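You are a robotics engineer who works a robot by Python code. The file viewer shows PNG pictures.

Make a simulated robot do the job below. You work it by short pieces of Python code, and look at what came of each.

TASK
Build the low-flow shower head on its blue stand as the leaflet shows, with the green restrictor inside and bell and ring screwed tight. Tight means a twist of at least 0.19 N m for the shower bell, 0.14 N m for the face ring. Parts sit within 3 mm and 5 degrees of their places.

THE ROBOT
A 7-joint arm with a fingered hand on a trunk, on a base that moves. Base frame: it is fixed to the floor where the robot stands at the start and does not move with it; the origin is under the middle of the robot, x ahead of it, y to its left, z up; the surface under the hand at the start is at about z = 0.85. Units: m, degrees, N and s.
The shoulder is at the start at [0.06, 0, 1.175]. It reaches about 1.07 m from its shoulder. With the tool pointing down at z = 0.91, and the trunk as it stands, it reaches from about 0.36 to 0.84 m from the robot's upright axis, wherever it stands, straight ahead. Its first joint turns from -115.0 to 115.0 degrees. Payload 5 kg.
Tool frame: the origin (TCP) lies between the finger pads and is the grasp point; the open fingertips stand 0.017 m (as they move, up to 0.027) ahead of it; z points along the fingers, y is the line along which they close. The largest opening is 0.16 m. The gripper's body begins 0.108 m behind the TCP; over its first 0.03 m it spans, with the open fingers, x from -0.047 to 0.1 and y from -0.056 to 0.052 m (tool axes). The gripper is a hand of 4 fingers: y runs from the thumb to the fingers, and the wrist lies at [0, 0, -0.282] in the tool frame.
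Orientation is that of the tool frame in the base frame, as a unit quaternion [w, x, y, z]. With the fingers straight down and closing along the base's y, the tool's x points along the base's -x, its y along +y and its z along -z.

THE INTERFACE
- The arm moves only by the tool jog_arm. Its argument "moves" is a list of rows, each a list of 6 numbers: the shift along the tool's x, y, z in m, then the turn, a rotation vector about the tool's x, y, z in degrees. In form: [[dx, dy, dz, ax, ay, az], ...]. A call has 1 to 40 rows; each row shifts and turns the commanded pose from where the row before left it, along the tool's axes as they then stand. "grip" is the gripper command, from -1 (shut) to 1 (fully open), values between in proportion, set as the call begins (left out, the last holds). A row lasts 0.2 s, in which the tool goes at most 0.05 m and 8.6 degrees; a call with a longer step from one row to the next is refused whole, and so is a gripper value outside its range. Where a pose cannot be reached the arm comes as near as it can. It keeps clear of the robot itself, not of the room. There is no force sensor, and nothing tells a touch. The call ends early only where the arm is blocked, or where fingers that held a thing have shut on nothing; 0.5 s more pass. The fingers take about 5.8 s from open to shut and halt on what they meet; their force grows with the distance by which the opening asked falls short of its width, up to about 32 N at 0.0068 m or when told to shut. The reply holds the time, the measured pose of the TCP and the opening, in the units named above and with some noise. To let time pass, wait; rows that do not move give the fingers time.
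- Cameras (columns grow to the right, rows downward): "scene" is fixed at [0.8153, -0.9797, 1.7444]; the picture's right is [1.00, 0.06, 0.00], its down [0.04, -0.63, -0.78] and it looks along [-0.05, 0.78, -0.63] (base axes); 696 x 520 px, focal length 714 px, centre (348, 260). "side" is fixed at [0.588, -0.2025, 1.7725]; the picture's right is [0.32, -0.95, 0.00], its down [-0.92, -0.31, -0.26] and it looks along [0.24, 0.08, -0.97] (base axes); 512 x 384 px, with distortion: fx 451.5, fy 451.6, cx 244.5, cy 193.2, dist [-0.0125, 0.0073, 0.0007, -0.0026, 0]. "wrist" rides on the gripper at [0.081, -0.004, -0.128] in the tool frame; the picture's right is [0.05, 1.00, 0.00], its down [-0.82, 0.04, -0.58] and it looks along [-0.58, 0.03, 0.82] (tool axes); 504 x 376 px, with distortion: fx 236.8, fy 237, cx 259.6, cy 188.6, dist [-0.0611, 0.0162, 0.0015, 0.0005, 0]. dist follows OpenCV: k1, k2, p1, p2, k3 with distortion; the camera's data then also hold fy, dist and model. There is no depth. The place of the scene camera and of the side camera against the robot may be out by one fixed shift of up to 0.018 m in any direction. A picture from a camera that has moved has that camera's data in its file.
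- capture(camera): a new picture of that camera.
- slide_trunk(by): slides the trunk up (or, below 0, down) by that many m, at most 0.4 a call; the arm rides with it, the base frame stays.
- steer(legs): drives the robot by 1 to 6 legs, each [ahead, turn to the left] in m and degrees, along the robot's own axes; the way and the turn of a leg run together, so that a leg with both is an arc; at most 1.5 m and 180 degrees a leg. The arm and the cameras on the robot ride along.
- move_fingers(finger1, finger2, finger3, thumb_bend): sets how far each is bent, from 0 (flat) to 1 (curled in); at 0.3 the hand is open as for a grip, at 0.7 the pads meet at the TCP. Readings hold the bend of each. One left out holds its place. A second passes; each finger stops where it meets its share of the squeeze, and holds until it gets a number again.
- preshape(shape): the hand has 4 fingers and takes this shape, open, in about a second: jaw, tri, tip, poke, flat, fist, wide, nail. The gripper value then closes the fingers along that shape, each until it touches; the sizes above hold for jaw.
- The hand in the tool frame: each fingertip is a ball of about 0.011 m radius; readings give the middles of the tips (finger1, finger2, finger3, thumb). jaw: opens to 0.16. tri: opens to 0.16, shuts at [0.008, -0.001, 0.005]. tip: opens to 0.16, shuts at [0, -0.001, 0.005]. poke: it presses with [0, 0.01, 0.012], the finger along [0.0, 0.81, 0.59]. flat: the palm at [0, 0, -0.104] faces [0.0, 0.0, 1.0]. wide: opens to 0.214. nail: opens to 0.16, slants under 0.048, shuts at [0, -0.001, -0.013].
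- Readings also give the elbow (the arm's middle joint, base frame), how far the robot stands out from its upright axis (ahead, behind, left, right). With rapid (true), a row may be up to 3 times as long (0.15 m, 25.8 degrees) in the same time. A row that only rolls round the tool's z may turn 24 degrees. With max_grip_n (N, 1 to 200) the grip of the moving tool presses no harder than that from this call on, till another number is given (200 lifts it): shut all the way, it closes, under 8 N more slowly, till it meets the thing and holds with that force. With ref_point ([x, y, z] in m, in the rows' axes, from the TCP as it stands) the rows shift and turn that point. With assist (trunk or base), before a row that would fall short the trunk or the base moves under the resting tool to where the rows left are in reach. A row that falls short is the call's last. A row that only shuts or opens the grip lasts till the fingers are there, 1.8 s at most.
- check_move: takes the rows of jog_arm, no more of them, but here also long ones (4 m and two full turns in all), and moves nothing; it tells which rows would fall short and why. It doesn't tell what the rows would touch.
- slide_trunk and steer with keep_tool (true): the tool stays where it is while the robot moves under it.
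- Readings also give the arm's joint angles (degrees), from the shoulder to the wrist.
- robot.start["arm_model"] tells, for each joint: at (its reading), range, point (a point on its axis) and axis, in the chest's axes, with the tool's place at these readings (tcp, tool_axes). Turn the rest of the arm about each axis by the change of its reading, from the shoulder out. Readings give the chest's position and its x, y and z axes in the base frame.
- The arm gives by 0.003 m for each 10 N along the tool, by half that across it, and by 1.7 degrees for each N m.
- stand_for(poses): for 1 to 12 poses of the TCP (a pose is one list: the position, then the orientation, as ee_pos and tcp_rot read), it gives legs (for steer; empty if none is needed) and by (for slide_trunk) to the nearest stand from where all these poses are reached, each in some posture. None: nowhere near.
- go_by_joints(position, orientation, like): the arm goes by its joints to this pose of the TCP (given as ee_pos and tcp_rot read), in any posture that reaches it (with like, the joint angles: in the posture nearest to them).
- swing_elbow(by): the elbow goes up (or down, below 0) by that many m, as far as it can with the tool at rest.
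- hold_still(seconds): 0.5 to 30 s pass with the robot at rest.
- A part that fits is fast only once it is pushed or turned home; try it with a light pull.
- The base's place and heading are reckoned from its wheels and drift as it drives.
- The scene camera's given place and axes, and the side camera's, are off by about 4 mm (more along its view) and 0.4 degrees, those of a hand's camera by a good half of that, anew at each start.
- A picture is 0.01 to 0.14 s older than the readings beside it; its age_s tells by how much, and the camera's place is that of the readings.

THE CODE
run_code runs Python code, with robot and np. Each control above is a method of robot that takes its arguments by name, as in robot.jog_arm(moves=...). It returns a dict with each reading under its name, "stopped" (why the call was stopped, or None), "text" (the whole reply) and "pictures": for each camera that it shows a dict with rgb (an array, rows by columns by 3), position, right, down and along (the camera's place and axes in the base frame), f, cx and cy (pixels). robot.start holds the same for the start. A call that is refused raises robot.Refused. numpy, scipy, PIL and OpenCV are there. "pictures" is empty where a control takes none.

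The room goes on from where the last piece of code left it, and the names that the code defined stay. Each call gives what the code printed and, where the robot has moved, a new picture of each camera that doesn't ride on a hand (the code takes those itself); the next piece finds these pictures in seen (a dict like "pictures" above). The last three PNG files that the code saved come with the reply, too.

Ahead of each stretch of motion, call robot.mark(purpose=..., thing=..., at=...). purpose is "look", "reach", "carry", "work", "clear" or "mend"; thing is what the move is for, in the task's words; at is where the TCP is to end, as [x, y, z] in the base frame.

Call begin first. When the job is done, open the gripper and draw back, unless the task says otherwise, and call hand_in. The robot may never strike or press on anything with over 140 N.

Request:
begin()

```text
The code runs in /workdir/runs/start0.
t: 0.0
ee_pos: [0.5605, 0.0313, 1.1023]
tcp_rot: [-0.002, 0.0, 1.0, 0.0]
width: 0.16
shape: jaw
bend: [0.3, 0.3, 0.3, 0.3]
fingertips: [[0.0298, 0.0898, 0.0072], [0.0, 0.0901, 0.007], [-0.0294, 0.0899, 0.0076], [-0.0007, -0.0919, 0.0039]]
joint angles: [2.9, 15.1, 7.5, 103.7, -22.2, 72.2, -104.7]
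elbow: [0.1992, -0.0026, 1.5361]
trunk travel left (down, up): [-0.784, 0.206]
robot x, y, heading: [0.0011, -0.0017, -0.2]
stands out: [0.617, 0.302, 0.345, 0.345]
chest position: [0.0002, 0.0004, 1.1751]
chest axes: [[1.0, 0.0, 0.0], [0.0, 1.0, -0.0001], [0.0, 0.0001, 1.0]]
at 0 s; pictures: scene, side
```

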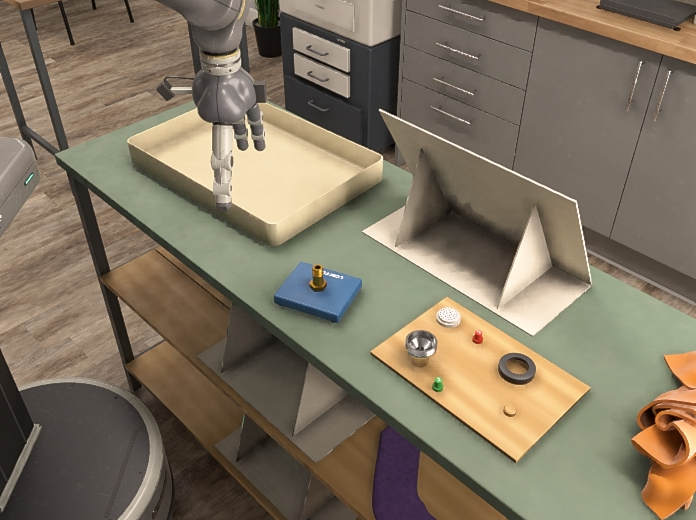

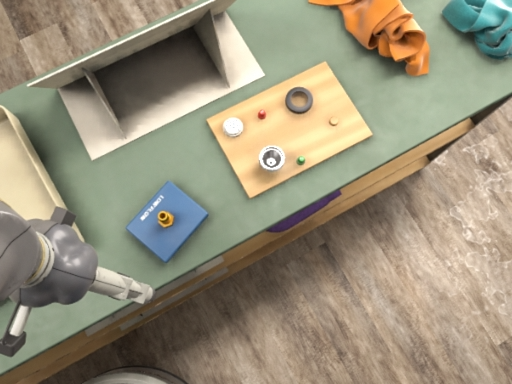

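```python
from PIL import Image
import cv2, json
print(robot.start.keys())
for k,v in robot.start.items():
    if k not in ('pictures',): print(k, v)
def save(p,name,s=2,crop=None):
    im=Image.fromarray(np.asarray(p['rgb'] if isinstance(p,dict) else p).astype(np.uint8))
    if crop: im=im.crop(crop)
    im=im.resize((int(im.width*s),int(im.height*s)),Image.BICUBIC)
    im.save(name)
P0=robot.start['pictures']
for k,p in P0.items():
    print(k,{a:b for a,b in p.items() if a!='rgb'})
w=robot.capture(camera='wrist')
print(w['text'])
pw=w['pictures']['wrist']
print({a:b for a,b in pw.items() if a!='rgb'})
save(P0['scene'],'a.png',2)
save(P0['side'],'b.png',2.5)
save(pw,'c.png',2)
```

```text
dict_keys(['stopped', 'text', 't', 'ee_pos', 'tcp_rot', 'width', 'shape', 'bend', 'fingertips', 'joint angles', 'elbow', 'trunk travel left (down, up)', 'robot x, y, heading', 'stands out', 'chest position', 'chest axes', 'pictures', 'arm_model'])
stopped None
text t: 0.0
ee_pos: [0.5605, 0.0313, 1.1023]
tcp_rot: [-0.002, 0.0, 1.0, 0.0]
width: 0.16
shape: jaw
bend: [0.3, 0.3, 0.3, 0.3]
fingertips: [[0.0298, 0.0898, 0.0072], [0.0, 0.0901, 0.007], [-0.0294, 0.0899, 0.0076], [-0.0007, -0.0919, 0.0039]]
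joint angles: [2.9, 15.1, 7.5, 103.7, -22.2, 72.2, -104.7]
elbow: [0.1992, -0.0026, 1.5361]
trunk travel left (down, up): [-0.784, 0.206]
robot x, y, heading: [0.0011, -0.0017, -0.2]
stands out: [0.617, 0.302, 0.345, 0.345]
chest position: [0.0002, 0.0004, 1.1751]
chest axes: [[1.0, 0.0, 0.0], [0.0, 1.0, -0.0001], [0.0, 0.0001, 1.0]]
t 0.0
ee_pos [0.5605, 0.0313, 1.1023]
tcp_rot [-0.002, 0.0, 1.0, 0.0]
width 0.16
shape jaw
bend [0.3, 0.3, 0.3, 0.3]
fingertips [[0.0298, 0.0898, 0.0072], [0.0, 0.0901, 0.007], [-0.0294, 0.0899, 0.0076], [-0.0007, -0.0919, 0.0039]]
joint angles [2.9, 15.1, 7.5, 103.7, -22.2, 72.2, -104.7]
elbow [0.1992, -0.0026, 1.5361]
trunk travel left (down, up) [-0.784, 0.206]
robot x, y, heading [0.0011, -0.0017, -0.2]
stands out [0.617, 0.302, 0.345, 0.345]
chest position [0.0002, 0.0004, 1.1751]
chest axes [[1.0, 0.0, 0.0], [0.0, 1.0, -0.0001], [0.0, 0.0001, 1.0]]
arm_model {'at': [2.9, 15.09, 7.46, 103.69, -22.24, 72.21, -104.68], 'range': [[-112.0, 112.0], [-18.0, 155.0], [-147.0, 147.0], [2.0, 147.0], [-164.0, 164.0], [-164.0, 164.0], [-172.0, 172.0]], 'point': [[0.0599, -0.0001, -0.0999], [0.0599, -0.0001, 0.0001], [0.0901, -0.0016, 0.1121], [0.1986, -0.002, 0.3634], [0.3275, 0.0086, 0.3378], [0.5611, 0.0306, 0.2097], [0.5611, 0.0306, 0.1397]], 'axis': [[0.0, 0.0001, -1.0], [0.0505, 0.9987, 0.0001], [0.2599, -0.0132, 0.9655], [-0.0751, 0.9966, 0.0339], [0.8739, 0.0822, -0.4792], [0.2194, 0.8378, -0.5], [0.0002, 0.0001, -1.0]], 'slides': [False, False, False, False, False, False, False], 'tcp': [0.5611, 0.0306, -0.072], 'tool_axes': [[-1.0, 0.0, -0.0002], [0.0, 1.0, 0.0001], [0.0002, 0.0001, -1.0]]}
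scene {'position': array([ 0.8153, -0.9797,  1.7444]), 'right': array([0.9983, 0.0582, 0.    ]), 'down': array([ 0.0366, -0.6275, -0.7778]), 'along': array([-0.0453,  0.7764, -0.6286]), 'f': 714.3, 'cx': 348.0, 'cy': 260.0, 'age_s': 0.042}
wrist {'position': array([0.4806, 0.0271, 1.2297]), 'right': array([-0.0511,  0.9987,  0.0017]), 'down': array([0.816 , 0.0408, 0.5767]), 'along': array([ 0.5759,  0.0308, -0.8169]), 'f': 236.8, 'cx': 259.6, 'cy': 188.6, 'fy': 237.0, 'dist': array([-0.0611,  0.0162,  0.0015,  0.0005,  0.    ]), 'model': 'radial', 'age_s': 0.017}
side {'position': array([ 0.588 , -0.2025,  1.7725]), 'right': array([ 0.3183, -0.948 ,  0.    ]), 'down': array([-0.9166, -0.3078, -0.2553]), 'along': array([ 0.242 ,  0.0812, -0.9669]), 'f': 451.5, 'cx': 244.5, 'cy': 193.2, 'fy': 451.6, 'dist': array([-0.0125,  0.0073,  0.0007, -0.0026,  0.    ]), 'model': 'radial', 'age_s': 0.027}
taken
{'position': array([0.4806, 0.0271, 1.2297]), 'right': array([-0.0511,  0.9987,  0.0017]), 'down': array([0.816 , 0.0408, 0.5767]), 'along': array([ 0.5759,  0.0308, -0.8169]), 'f': 236.8, 'cx': 259.6, 'cy': 188.6, 'fy': 237.0, 'dist': array([-0.0611,  0.0162,  0.0015,  0.0005,  0.    ]), 'model': 'radial', 'age_s': 0.017}
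at 0 s; pictures: a.png, b.png, c.png
```

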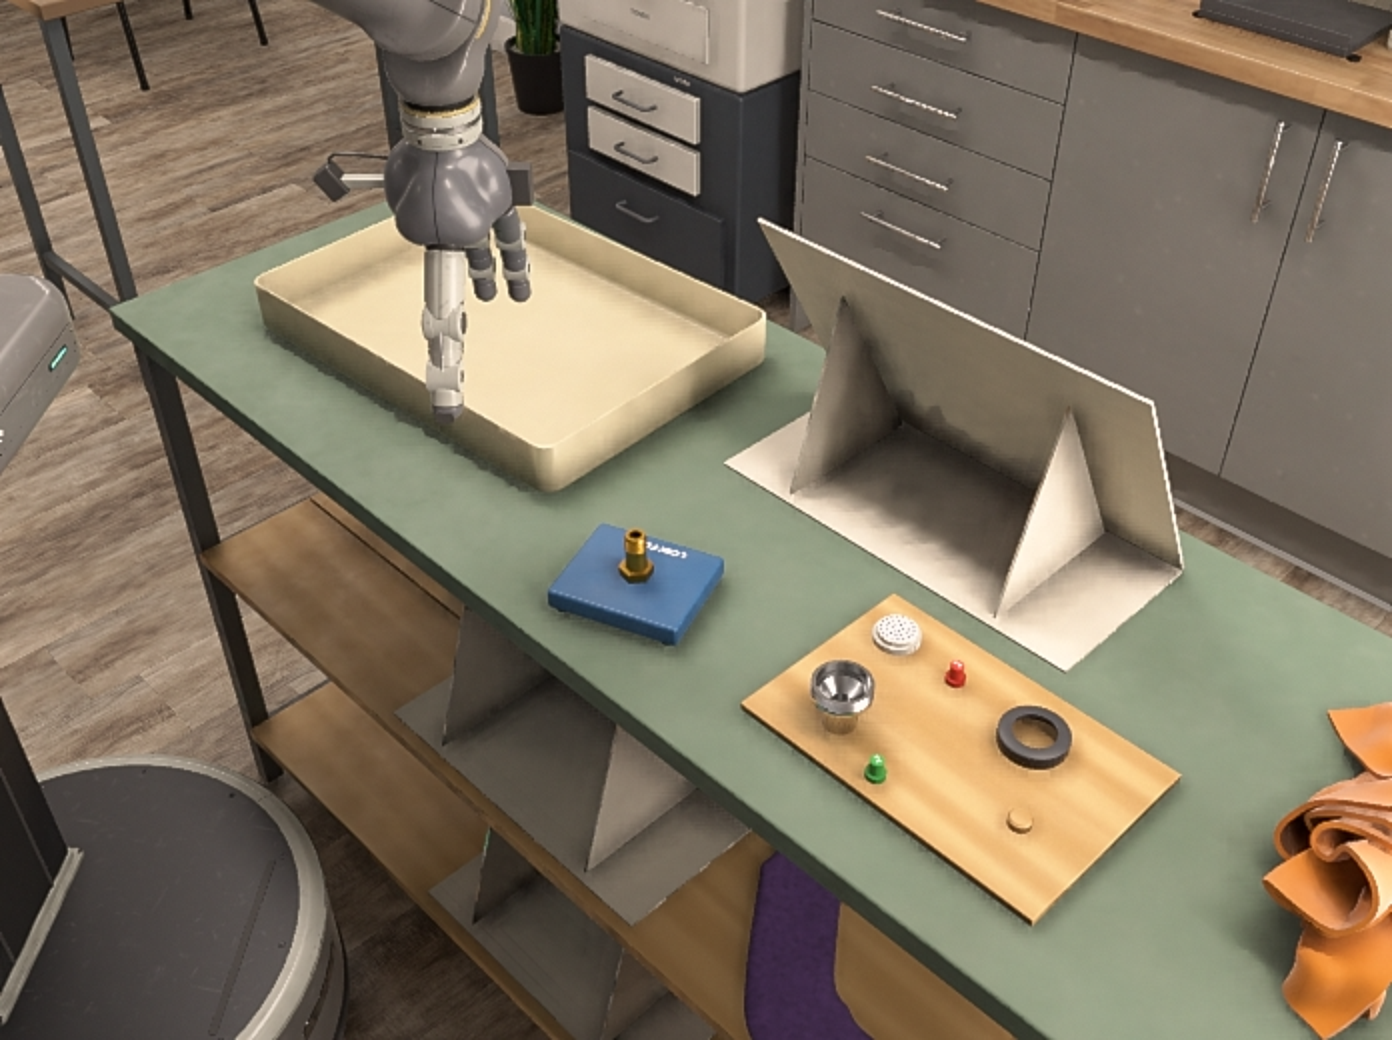

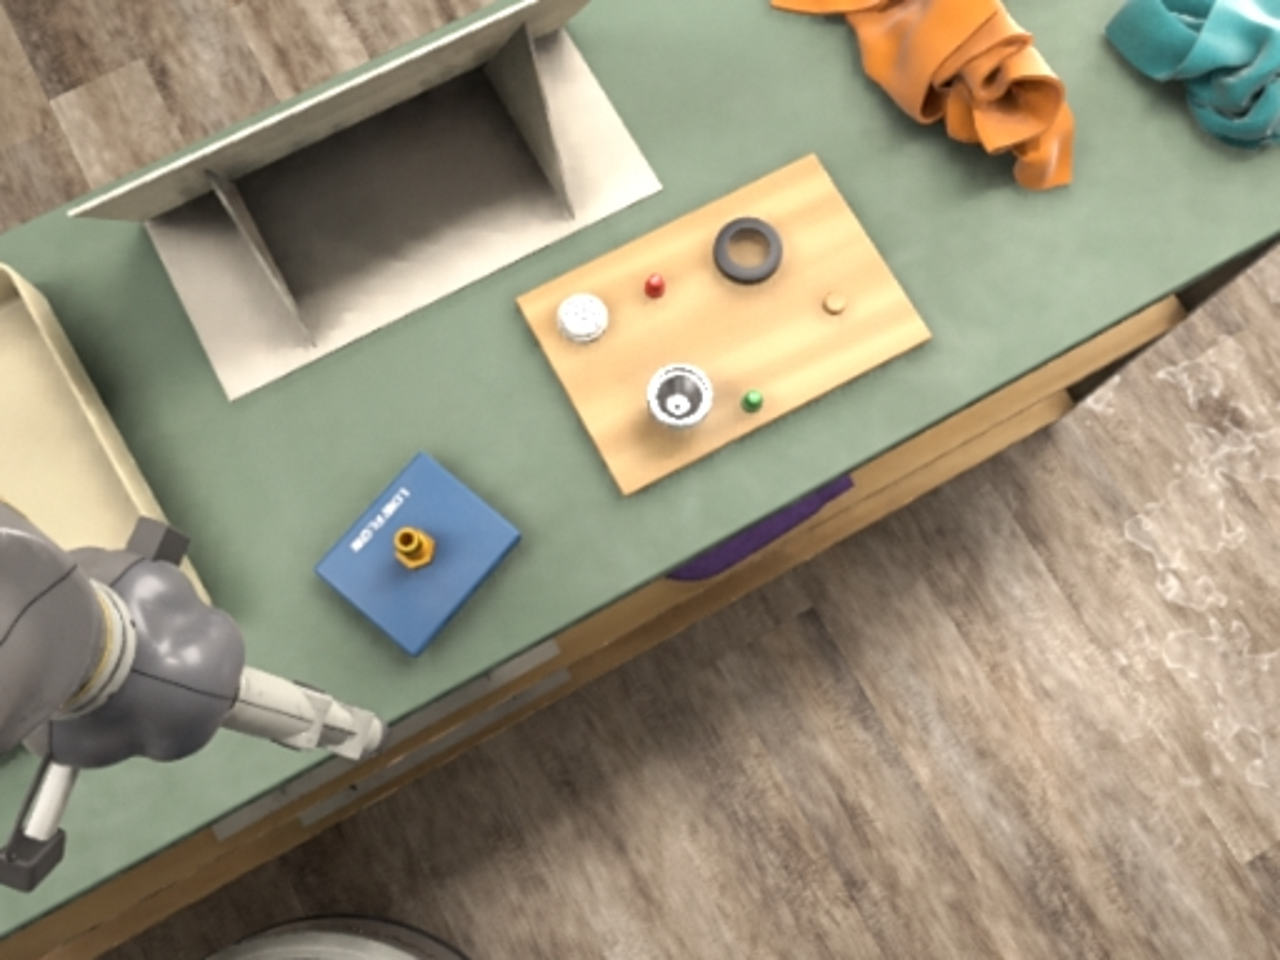

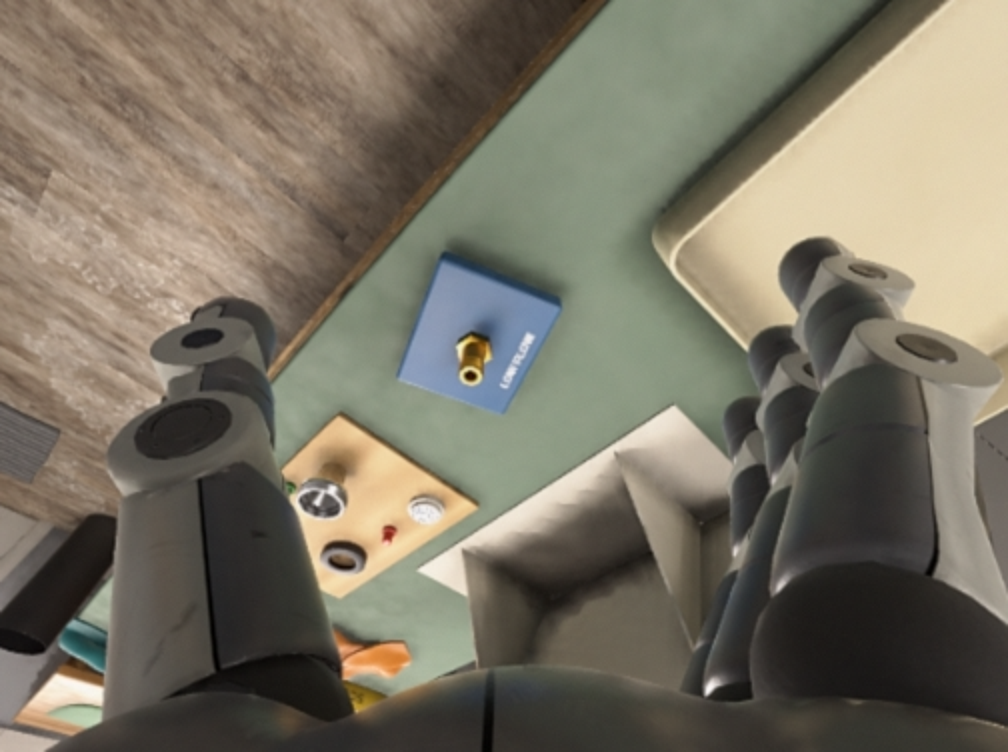

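```python
from scipy.spatial.transform import Rotation as Rot
np.set_printoptions(precision=4,suppress=True,linewidth=150)
def KD(p):
    K=np.array([[p['f'],0,p['cx']],[0,p.get('fy',p['f']),p['cy']],[0,0,1.]])
    D=np.array(p.get('dist',[0,0,0,0,0]),float)
    return K,D
def RC(p): return np.array([p['right'],p['down'],p['along']]).T
def ray(p,uv):
    K,D=KD(p)
    x=cv2.undistortPoints(np.array([[uv]],float),K,D)[0,0]
    d=RC(p)@np.array([x[0],x[1],1.]); return np.array(p['position']),d/np.linalg.norm(d)
def proj(p,X):
    K,D=KD(p); X=np.atleast_2d(np.array(X,float))
    Xc=(X-p['position'])@RC(p)
    return cv2.projectPoints(Xc,np.zeros(3),np.zeros(3),K,D)[0][:,0,:]
def onz(p,uv,z):
    o,d=ray(p,uv); return o+d*(z-o[2])/d[2]
def tri(*obs):
    A=np.zeros((3,3));b=np.zeros(3);rs=[]
    for p,uv in obs:
        o,d=ray(p,uv);M=np.eye(3)-np.outer(d,d);A+=M;b+=M@o;rs.append((o,M))
    X=np.linalg.solve(A,b); return X,[round(float(np.linalg.norm(M@(X-o))),4) for o,M in rs]
sc,sd=P0['scene'],P0['side']
pts={'nipple top':((636,535),(408,540),(471,376)),
'board L':((742,706),(625,493),(340,414)),
'board top':((893,594),(516,299),(478,506)),
'board R':((1180,775),(813,154),None),
'board bot':((1032,918),(931,337),None),
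'leaf base 1':((725,463),(231,400),(674,405)),
'leaf base 2':((1068,668),(661,188),(418,571)),
'leaf top 1':((760,219),(70,214),None),
'leaf back 2':((1182,572),(566,30),None),
'bell':((842,683),(680,395),(322,500)),
'plate':((897,631),(583,316),(426,511)),
'ring':((1034,733),(748,249),(343,558)),
'green':((876,768),(752,401),None),
'red':((956,673),(655,286),(389,534)),
'peg':((1020,818),(834,302),None),
}
for k,(a,b,c) in pts.items():
    obs=[(sc,np.array(a)/2-.25),(sd,np.array(b)/2.5-.3)]
    print(k,*tri(*obs), *(tri(*obs,(pw,np.array(c)/2-.25)) if c else ()))
for uv in [(56,156),(320,345),(510,515),(400,167),(696,315)]: print('table',uv,onz(sc,uv,.85))
for uv in [(0,374),(511,92),(0,94),(195,2)]: print('table',uv,onz(sd,uv,.85))
save(sc,'a.png',6,(360,285,600,470))
save(sd,'b.png',7,(195,55,380,205))
save(sc,'c.png',10,(265,245,375,335))
```

```text
nipple top [0.7055 0.0002 0.9325] [0.0016, 0.0016] [0.7031 0.0023 0.9253] [0.0037, 0.005, 0.0067]
board L [ 0.8076 -0.14    0.8668] [0.003, 0.003] [ 0.8054 -0.139   0.8593] [0.0034, 0.0069, 0.0077]
board top [0.9403 0.003  0.8725] [0.0027, 0.0027] [0.9396 0.0049 0.8626] [0.005, 0.0069, 0.0092]
board R [ 1.1572 -0.2012  0.8734] [0.0023, 0.0023]
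board bot [ 1.0218 -0.3448  0.8735] [0.0011, 0.0011]
leaf base 1 [0.7786 0.2007 0.8677] [0.003, 0.003] [0.7771 0.2042 0.8582] [0.0046, 0.0065, 0.008]
leaf base 2 [ 1.0854 -0.0817  0.869 ] [0.0008, 0.0008] [ 1.0863 -0.0799  0.8588] [0.0056, 0.005, 0.0086]
leaf top 1 [0.8054 0.2296 1.1292] [0.0018, 0.0018]
leaf back 2 [1.21   0.0508 0.8711] [0.0019, 0.0019]
bell [ 0.8868 -0.1595  0.9182] [0.0019, 0.0019] [ 0.8856 -0.1576  0.9076] [0.0054, 0.0066, 0.0091]
plate [ 0.9395 -0.0586  0.8839] [0.0024, 0.0024] [ 0.939  -0.0563  0.8733] [0.0052, 0.0068, 0.009]
ring [ 1.0438 -0.1731  0.8844] [0.0021, 0.0021] [ 1.0439 -0.1721  0.873 ] [0.0059, 0.0073, 0.0105]
green [ 0.9143 -0.216   0.8816] [0.0014, 0.0014]
red [ 0.9862 -0.1076  0.8835] [0.0017, 0.0017] [ 0.9861 -0.1056  0.873 ] [0.0054, 0.0061, 0.0088]
peg [ 1.0233 -0.2571  0.8786] [0.0017, 0.0017]
table (56, 156) [0.0192 0.485  0.85  ]
table (320, 345) [ 0.716  -0.1122  0.85  ]
table (510, 515) [ 1.0069 -0.4215  0.85  ]
table (400, 167) [0.8536 0.4829 0.85  ]
table (696, 315) [1.3919 0.003  0.85  ]
table (0, 374) [0.3316 0.2036 0.85  ]
table (511, 92) [ 1.2361 -0.6225  0.85  ]
table (0, 94) [0.863 0.468 0.85 ]
table (195, 2) [1.2286 0.1365 0.85  ]
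at 0 s; pictures: a.png, b.png, c.png
```

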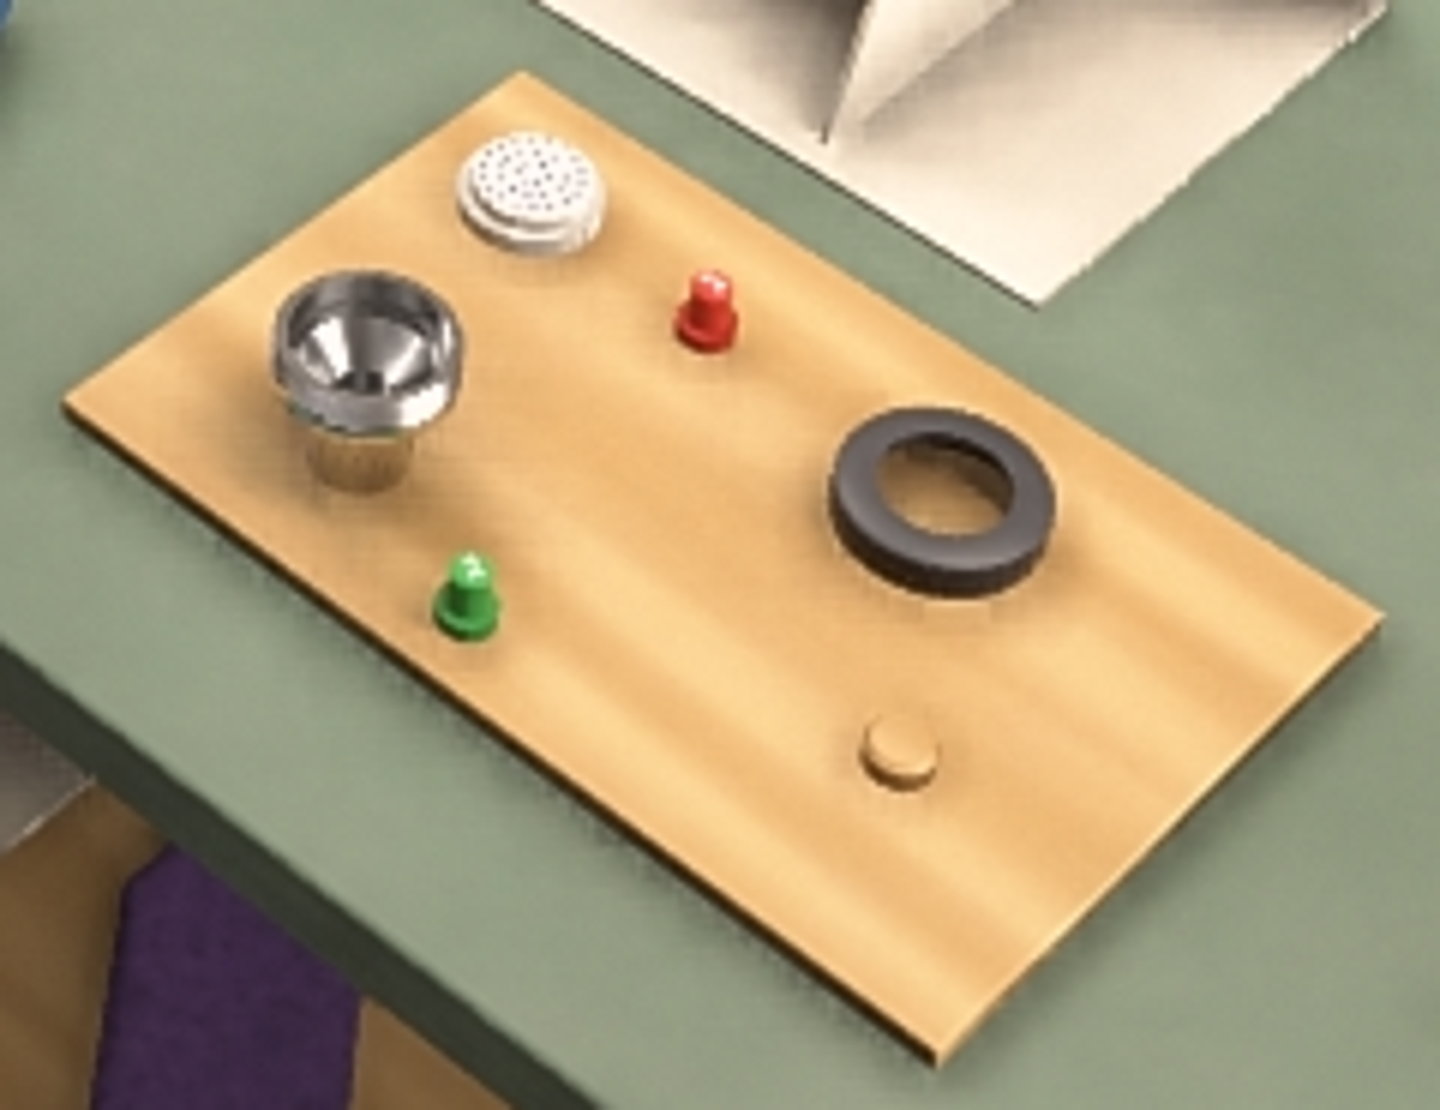

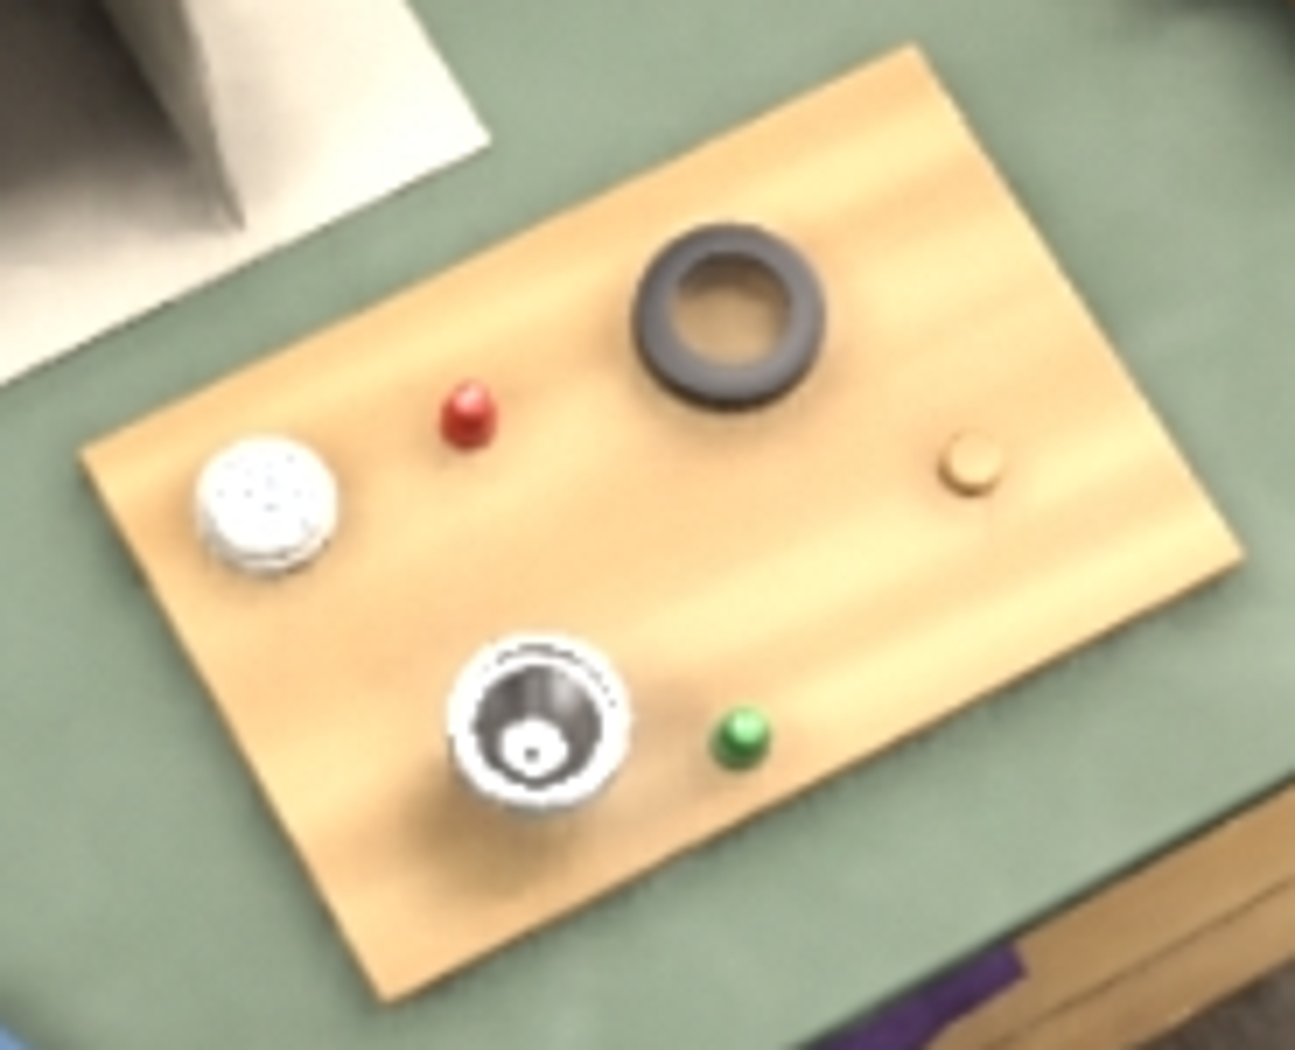

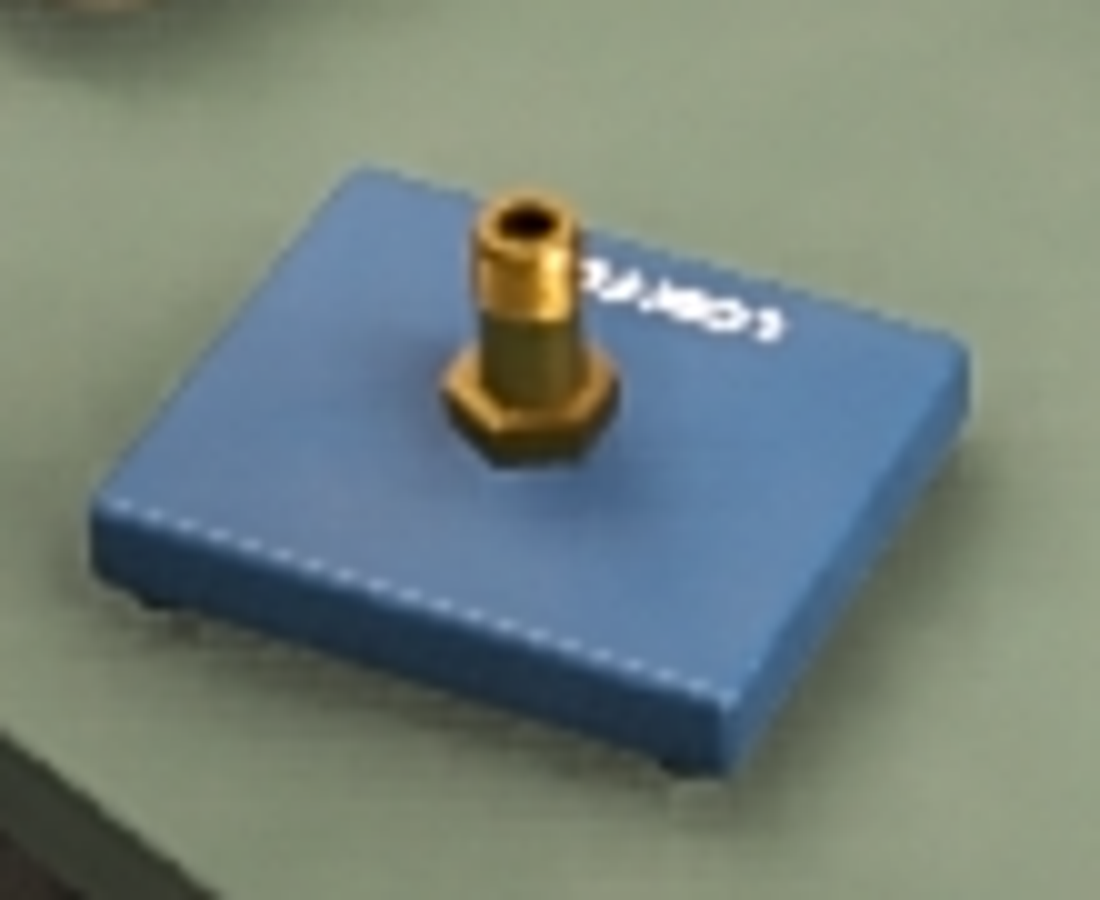

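```python
def avg(cam,n=6):
    ps=[robot.capture(camera=cam)['pictures'][cam] for _ in range(n)]
    p=dict(ps[-1]); p['rgb']=np.mean([q['rgb'].astype(float) for q in ps],0)
    for k in ('position','right','down','along'): p[k]=np.mean([q[k] for q in ps],0)
    p['sd_pos']=np.std([q['position'] for q in ps],0)
    return p
sc0=avg('scene');sd0=avg('side');w0=avg('wrist')
print(w0['sd_pos'],w0['position'],w0['along'])
from PIL import ImageDraw
def overlay(p,curves,name,s=2,crop=None,dots=()):
    im=Image.fromarray(np.clip(p['rgb'],0,255).astype(np.uint8))
    if crop is None: crop=(0,0,im.width,im.height)
    im=im.crop(crop); im=im.resize((int(im.width*s),int(im.height*s)),Image.BICUBIC)
    d=ImageDraw.Draw(im)
    f=lambda X:[tuple(x) for x in ((proj(p,X)+.5-np.array(crop[:2]))*s-.5)]
    for X,c in curves: d.line(f(X),fill=c,width=1)
    for X,c in dots:
        for x,y in f(X): d.ellipse([x-2,y-2,x+2,y+2],fill=c)
    if name: im.save(name)
    return im
def circ(c,r,n=48):
    t=np.linspace(0,2*np.pi,n+1); return np.array(c)+np.c_[r*np.cos(t),r*np.sin(t),0*t]
overlay(sc0,[(circ([0,0,.3],.302),'red'),(circ([0,0,.3],.345),'yellow'),(circ([0,0,.015],.302),'cyan')],'a.png',3,(0,130,420,520))
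overlay(sd0,[(circ([0,0,.3],.302),'red'),(circ([0,0,.3],.345),'yellow'),(circ([.477,-.437,.0],.345),'cyan'),(circ([.24,-.22,.0],.345),'cyan')],'b.png',2.5)
```

```text
[0. 0. 0.] [0.4806 0.0271 1.2297] [ 0.5759  0.0308 -0.8169]
at 0 s; pictures: a.png, b.png
```

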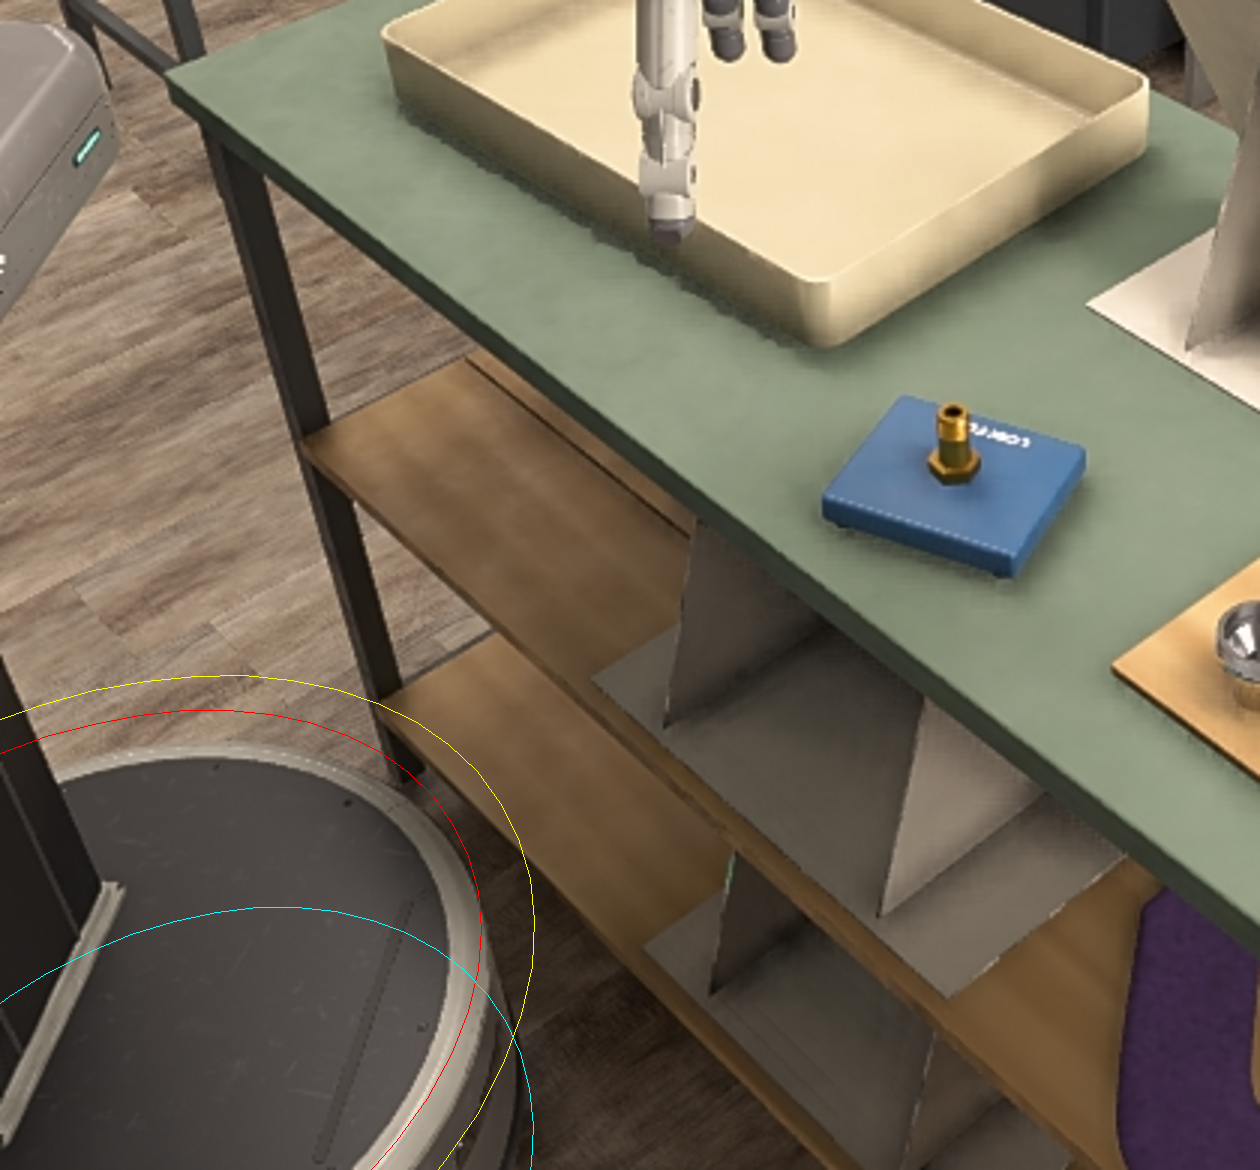

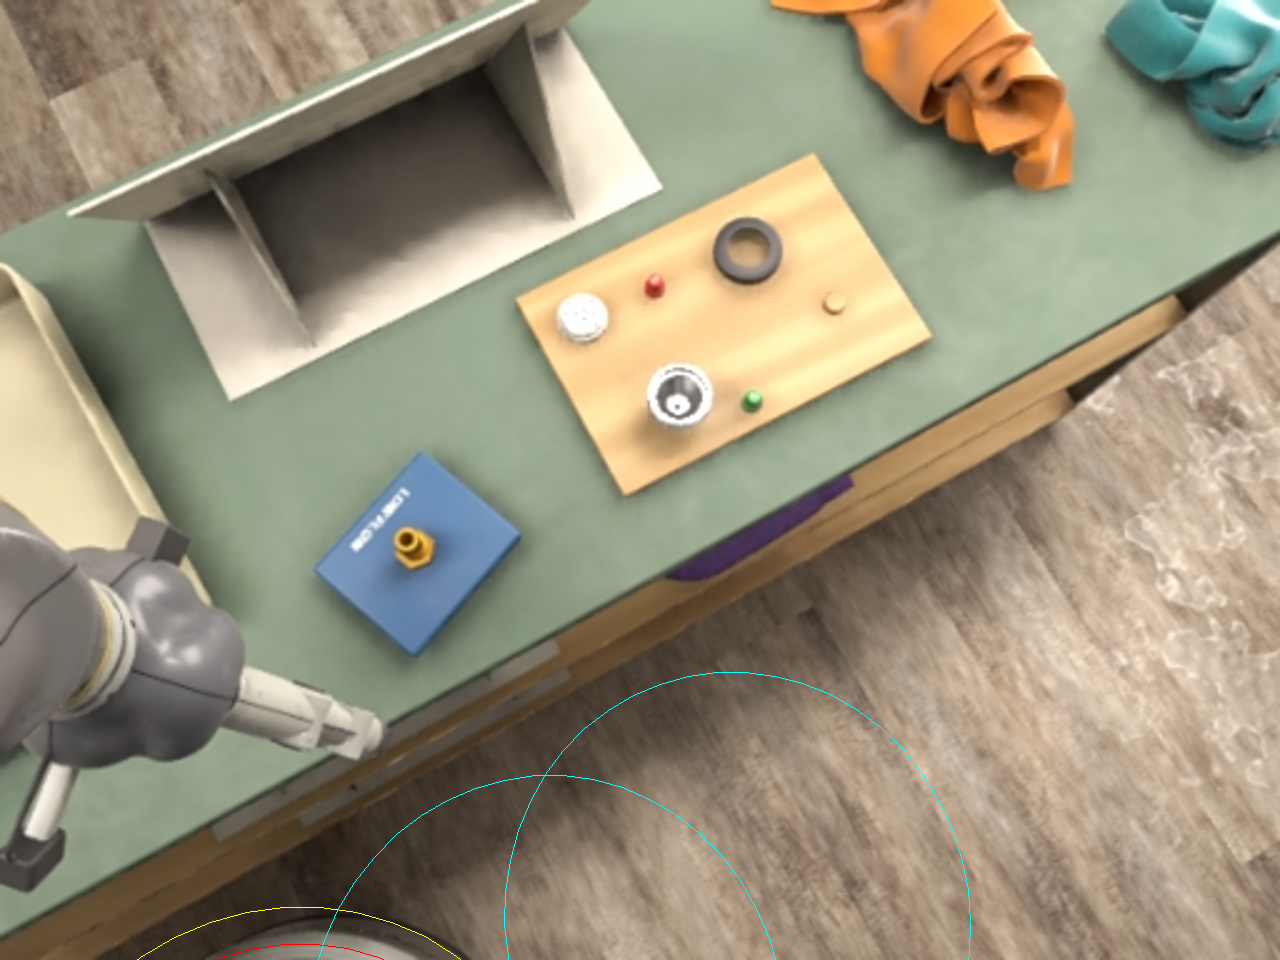

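```python
from scipy.optimize import least_squares
AM=robot.start['arm_model']
AT=np.array(AM['at']);PT=np.array(AM['point']);AX=np.array(AM['axis']);RG=np.array(AM['range'])
AX/=np.linalg.norm(AX,axis=1)[:,None]
def fk(q):
    R=np.eye(3);t=np.zeros(3);pts=[]
    for i in range(7):
        pts.append(R@PT[i]+t)
        Ri=Rot.from_rotvec(AX[i]*np.radians(q[i]-AT[i])).as_matrix()
        t=R@(PT[i]-Ri@PT[i])+t;R=R@Ri
    return R@np.array(AM['tcp'])+t,R@np.array(AM['tool_axes']).T,np.array(pts)
for j4 in (2,5,8,12,16,20,30):
    q=AT.copy();q[3]=j4;p,R,pts=fk(q);print(j4,np.linalg.norm(pts[5]-pts[1]))
# table edge lines at z=.866 in fixed camera frame, and in wrist at .85
for p,uvs,z in ((sd0,[(0,374),(511,92)],.866),(sc0,[(55,154),(519,519)],.866),(w0,[(304,0),(138,190)],.85)):
    A,B=[onz(p,uv,z) for uv in uvs]; d=(B-A)/np.linalg.norm(B-A); n=np.array([-d[1],d[0],0])
    print(A,B,np.degrees(np.arctan2(d[1],d[0])),n@A)
ang=np.radians(-42.5);U=np.array([np.cos(ang),np.sin(ang),0]);N=np.array([-np.sin(ang),np.cos(ang),0]);Z=np.array([0,0,1.])
def W(u,n,z): return u*U+n*N+z*Z
def T(X): return np.array([X@U,X@N,X[2]])
for k,(a,b,c) in pts.items() if isinstance(pts,dict) else []: pass
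print('leg foot',T(onz(sc0,(134,391),0.015)))
def quat(R): x,y,z,w=Rot.from_matrix(R).as_quat(); return [float(w),float(x),float(y),float(z)]
def Rq(q): return Rot.from_quat([q[1],q[2],q[3],q[0]]).as_matrix()
def Rdown(a):
    a=np.radians(a);x=np.array([np.cos(a),np.sin(a),0]);z=-Z;return np.array([x,np.cross(z,x),z]).T
for n in (.78,.8,.82,.84):
    r=robot.stand_for(poses=[list(W(u,n,1.08))+quat(Rdown(47.5)) for u in (.55,.75)]+[list(W(.886,.578,.87))+quat(Rdown(227.5))])
    print(n,r['text'])
```

```text
2 0.7812211692339545
5 0.7826693176463602
8 0.7835810974391474
12 0.7839614253991118
16 0.7833866769824662
20 0.78185755256358
30 0.7738744303501865
[0.3361 0.1965 0.866 ] [ 1.2249 -0.6152  0.866 ] -42.405546489048675 0.37178109675800963
[0.0275 0.4678 0.866 ] [ 1.0149 -0.4368  0.866 ] -42.493998261512445 0.36352071543291803
[0.4483 0.0832 0.85  ] [ 0.7636 -0.2014  0.85  ] -42.07759009499428 0.36220974946903123
leg foot [-0.2707  0.3814  0.015 ]
0.78 legs: [[0.0, -39.8], [0.5858, 0.0], [0.0, 39.8]]
by: 0.1
0.8 legs: [[0.0, -39.8], [0.5858, 0.0], [0.0, 39.8]]
by: 0.2
0.82 legs: [[0.0, 23.6], [1.3098, 0.0], [0.0, -23.6]]
by: 0.0
0.84 legs: [[0.0, 23.6], [1.3098, 0.0], [0.0, -23.6]]
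by: 0.0
at 0 s; pictures: scene, side
```

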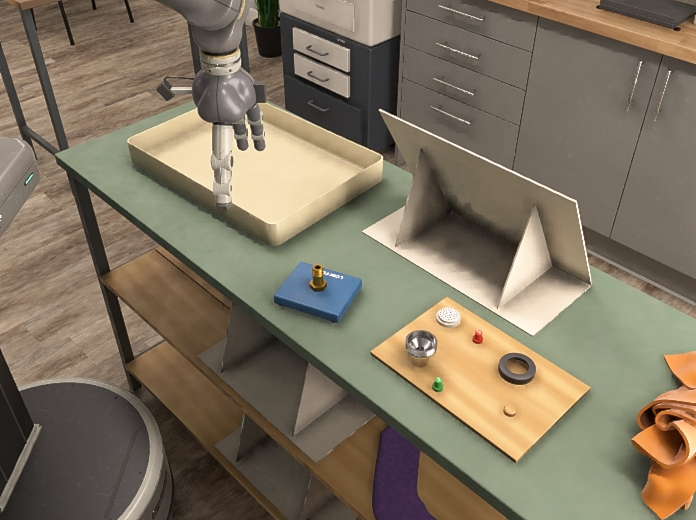

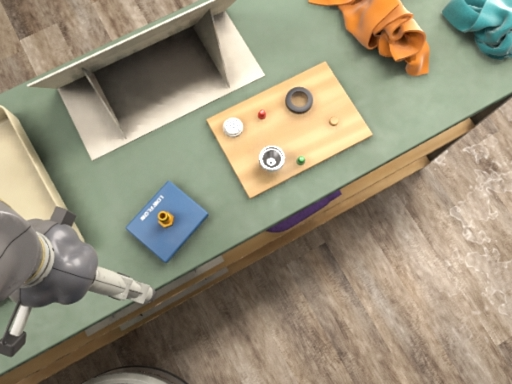

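```python
robot.mark(purpose='reach',thing='shower head parts and leaflet',at=[float(x) for x in W(.65,.555,1.10)])
r=robot.steer(legs=[[0,-43.0],[0.65,0],[0,90.5]])
print(r['text'])
print(T(np.array([*r['robot x, y, heading'][:2],0])),T(np.array(r['ee_pos'])))
w1=avg('wrist',4);save(w1,'a.png',2)
```

```text
t: 9.5
ee_pos: [0.8165, 0.0103, 1.1033]
tcp_rot: [0.0, -0.427, 0.904, 0.0]
width: 0.16
shape: jaw
bend: [0.3, 0.3, 0.3, 0.3]
fingertips: [[0.0301, 0.0904, 0.0051], [-0.0003, 0.0897, 0.0055], [-0.03, 0.0895, 0.0063], [-0.0007, -0.0919, 0.0039]]
joint angles: [2.9, 15.1, 7.5, 103.7, -22.3, 72.2, -104.7]
elbow: [0.6094, -0.29, 1.5375]
trunk travel left (down, up): [-0.784, 0.206]
robot x, y, heading: [0.4817, -0.4374, 50.7]
stands out: [0.617, 0.302, 0.345, 0.345]
chest position: [0.483, -0.4419, 1.1757]
chest axes: [[0.6356, 0.772, -0.0001], [-0.772, 0.6356, 0.0], [0.0, 0.0001, 1.0]]
[0.6506 0.0029 0.    ] [0.595  0.5592 1.1033]
at 10 s; pictures: scene, side, a.png
```

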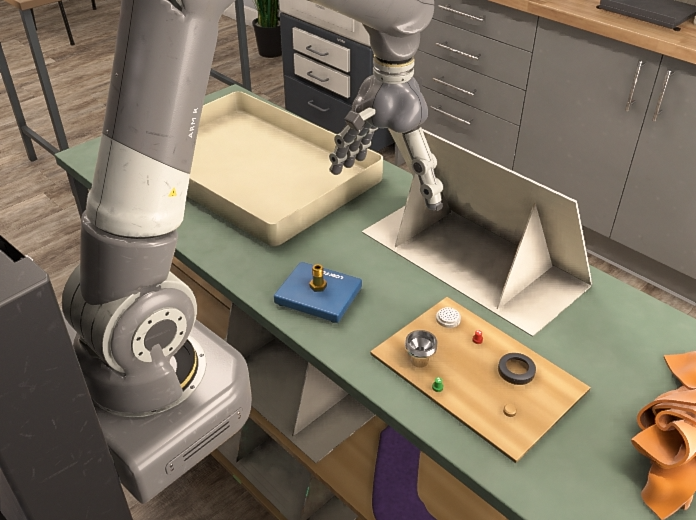

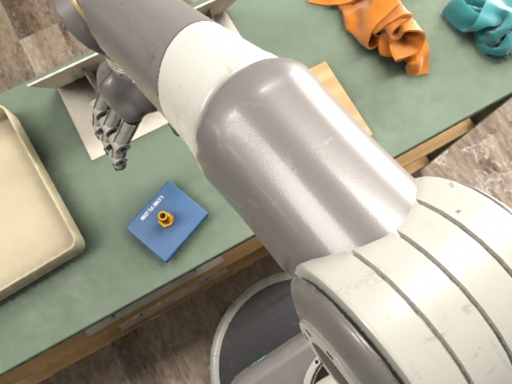

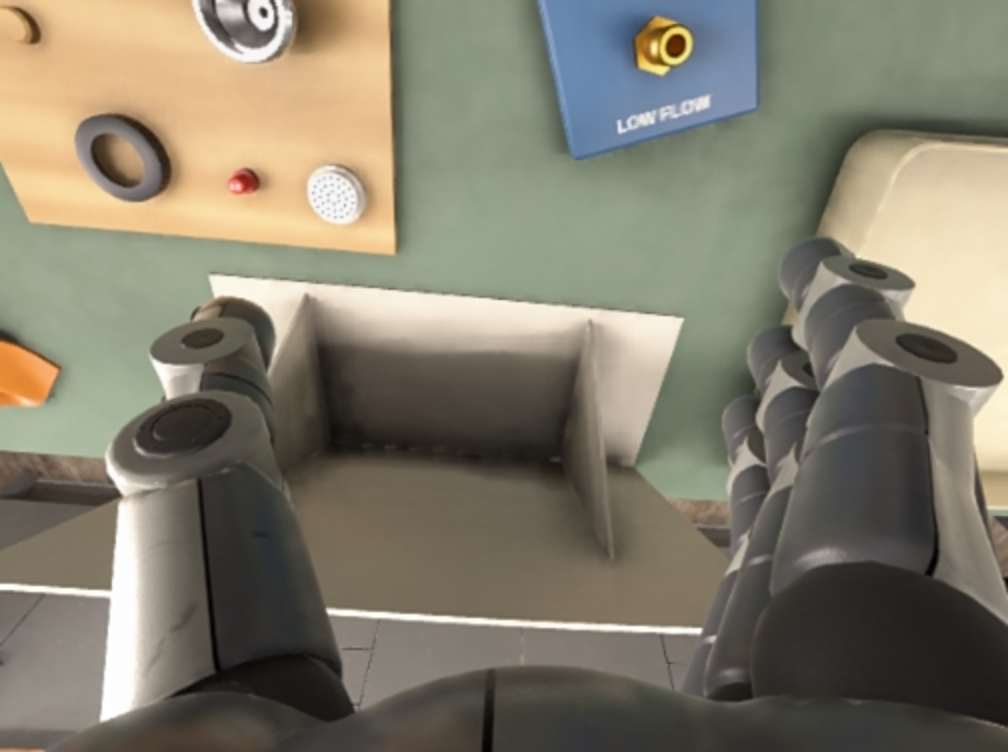

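```python
h=lambda x,y:(x/2-.25,y/2-.25)
for k,uv,z in [('leaf base1',h(683,318),.853),('leaf base2',h(209,274),.853),('board top',h(396,254),.857),('board R',h(32,221),.857),('nipple',h(675,45),.917),('plate',h(336,194),.87),('red',h(241,182),.87),('ring',h(118,157),.872),('back1',h(636,466),.853)]:
    X=onz(w1,uv,z);print(k,X,T(X))
for uv in [h(0,587),h(330,612),h(700,630)]:
    o,d=ray(w1,uv);print('top edge',[T(onz(w1,uv,z)) for z in (1.105,1.113,1.12)])
last=r
CMD={'p':np.array(r['ee_pos']),'R':Rq(r['tcp_rot'])}
def rows_from(poses,p=None,R=None):
    p=CMD['p'] if p is None else p;R=CMD['R'] if R is None else R
    rows=[]
    for q,S in poses:
        rows.append([float(x) for x in [*(R.T@(q-p)),*np.degrees(Rot.from_matrix(R.T@S).as_rotvec())]]);p,R=q,S
    return rows
def yaw_of(R): return np.degrees(np.arctan2(R[1,0],R[0,0]))
print(yaw_of(CMD['R']))
def path(way,p=None,a=None,step=.035,dang=8):
    # way: list of (pos,yaw) tool down; yaw unwrapped
    p=CMD['p'] if p is None else p;a=CMD['a'] if a is None else a
    out=[]
    for w in way:
        q,b=np.array(w[0],float),w[1];st=w[2] if len(w)>2 else step
        n=max(1,int(np.ceil(max(np.linalg.norm(q-p)/st,abs(b-a)/dang)-1e-6)))
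        for i in range(1,n+1): out.append((p+(q-p)*i/n,Rdown(a+(b-a)*i/n)))
        p,a=q,b
    return out
CMD['a']=yaw_of(CMD['R'])%360
for n in (.78,.79,.8):
    ps=path([(W(.62,.6,1.16),150),(W(.66,n-.02,1.16),47.5),(W(.66,n+.02,1.07),47.5)])
    print(len(ps),robot.check_move(moves=rows_from(ps))['text'])
```

```text
leaf base1 [0.768 0.194 0.853] [0.4352 0.6619 0.853 ]
leaf base2 [ 1.0773 -0.0896  0.853 ] [0.8548 0.6618 0.853 ]
board top [ 0.9321 -0.0035  0.857 ] [0.6896 0.6272 0.857 ]
board R [ 1.1521 -0.2076  0.857 ] [0.9897 0.6253 0.857 ]
nipple [ 0.6953 -0.0075  0.917 ] [0.5177 0.4641 0.917 ]
plate [ 0.9293 -0.0659  0.87  ] [0.7297 0.5792 0.87  ]
red [ 0.9792 -0.1155  0.87  ] [0.8    0.5764 0.87  ]
ring [ 1.0355 -0.1821  0.872 ] [0.8865 0.5653 0.872 ]
back1 [0.8929 0.3359 0.853 ] [0.4313 0.8509 0.853 ]
top edge [array([0.846 , 0.7247, 1.105 ]), array([0.8305, 0.709 , 1.113 ]), array([0.817 , 0.6952, 1.12  ])]
top edge [array([0.6756, 0.7239, 1.105 ]), array([0.671 , 0.7082, 1.113 ]), array([0.6669, 0.6945, 1.12  ])]
top edge [array([0.4791, 0.7215, 1.105 ]), array([0.4869, 0.706 , 1.113 ]), array([0.4938, 0.6924, 1.12  ])]
-129.43303965736277
27 every row is in reach
fingertips at the last pose, as now bent (base frame): [[1.113, 0.105, 1.064], [1.093, 0.083, 1.064], [1.073, 0.061, 1.064], [0.959, 0.206, 1.066]]
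27 every row is in reach
fingertips at the last pose, as now bent (base frame): [[1.12, 0.112, 1.064], [1.1, 0.09, 1.064], [1.08, 0.068, 1.064], [0.965, 0.213, 1.066]]
27 every row is in reach
fingertips at the last pose, as now bent (base frame): [[1.127, 0.12, 1.064], [1.107, 0.098, 1.064], [1.086, 0.076, 1.064], [0.972, 0.22, 1.066]]
at 10 s; pictures: scene, side
```

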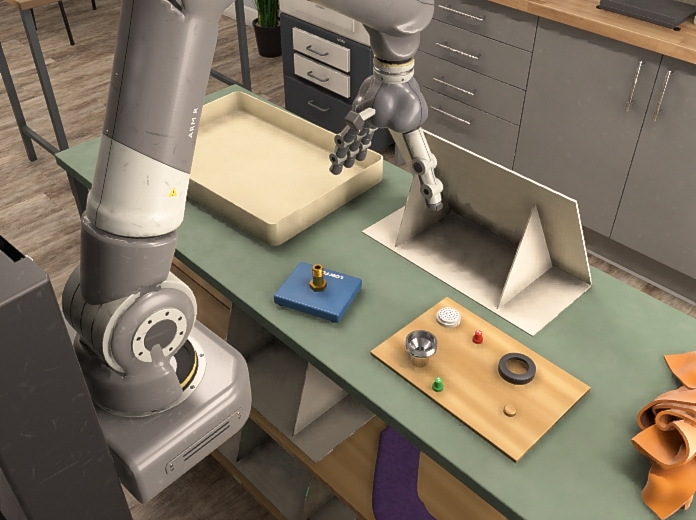

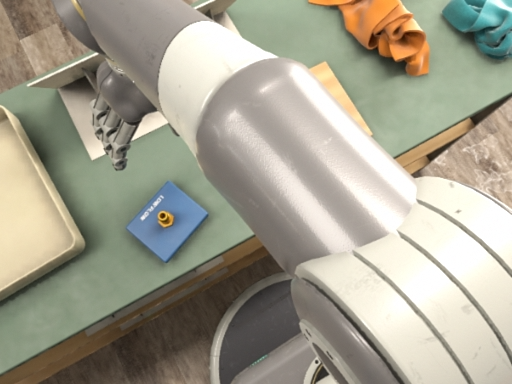

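```python
def run(ps,a_end=None,quiet=False,**kw):
    global last
    for i in range(0,len(ps),40):
        ch=ps[i:i+40]
        last=robot.jog_arm(moves=rows_from(ch),**kw)
        CMD['p'],CMD['R']=ch[-1]
        if last['stopped']:
            print('STOPPED',last['text']);break
    if a_end is not None: CMD['a']=a_end
    if not quiet: rep(last)
    return last
def rep(r):
    R=Rq(r['tcp_rot']);p=np.array(r['ee_pos'])
    print('t',r['t'],'T',T(p),'err mm',np.round(1000*(T(p)-T(CMD['p'])),1),'rot err',np.round(np.degrees(Rot.from_matrix(CMD['R'].T@R).as_rotvec()),2),'w',r['width'],'bend',r['bend'],'q',r['joint angles'])
def go(way,step=.035,dang=8,**kw): return run(path(way,step=step,dang=dang),a_end=way[-1][1],**kw)
def mark(p,t,X): robot.mark(purpose=p,thing=t,at=[round(float(x),4) for x in X])
mark('look','leaflet',W(.645,.815,1.10))
go([(W(.61,.6,1.17),160),(W(.645,.77,1.165),55),(W(.645,.815,1.10),47.5,.025)])
print(last['text'])
L1=avg('wrist',6)
Image.fromarray(L1['rgb'].astype(np.uint8)).rotate(180).resize((1512,1128),Image.BICUBIC).save('a.png')
```

```text
t 15.4 T [0.6446 0.8143 1.0986] err mm [-0.4 -0.7 -1.4] rot err [-0.16 -0.2   0.11] w 0.16 bend [0.3, 0.3, 0.3, 0.3] q [-0.9, 67.1, -22.9, 16.4, -20.5, 121.2, 46.0]
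t: 15.4
ee_pos: [1.0254, 0.1649, 1.0986]
tcp_rot: [0.002, 0.916, 0.402, -0.001]
width: 0.16
shape: jaw
bend: [0.3, 0.3, 0.3, 0.3]
fingertips: [[0.0301, 0.0904, 0.0051], [-0.0003, 0.0897, 0.0055], [-0.03, 0.0895, 0.0063], [-0.0007, -0.0919, 0.0039]]
joint angles: [-0.9, 67.1, -22.9, 16.4, -20.5, 121.2, 46.0]
elbow: [0.7655, -0.1164, 1.2907]
joints allow a turn about the tool's z of: [130.0, -220.0]
trunk travel left (down, up): [-0.784, 0.206]
robot x, y, heading: [0.4817, -0.4373, 50.7]
stands out: [0.921, 0.302, 0.345, 0.345]
chest position: [0.4827, -0.4418, 1.1757]
chest axes: [[0.6364, 0.7713, 0.0001], [-0.7713, 0.6364, -0.0003], [-0.0003, 0.0001, 1.0]]
at 15 s; pictures: scene, side, a.png
```

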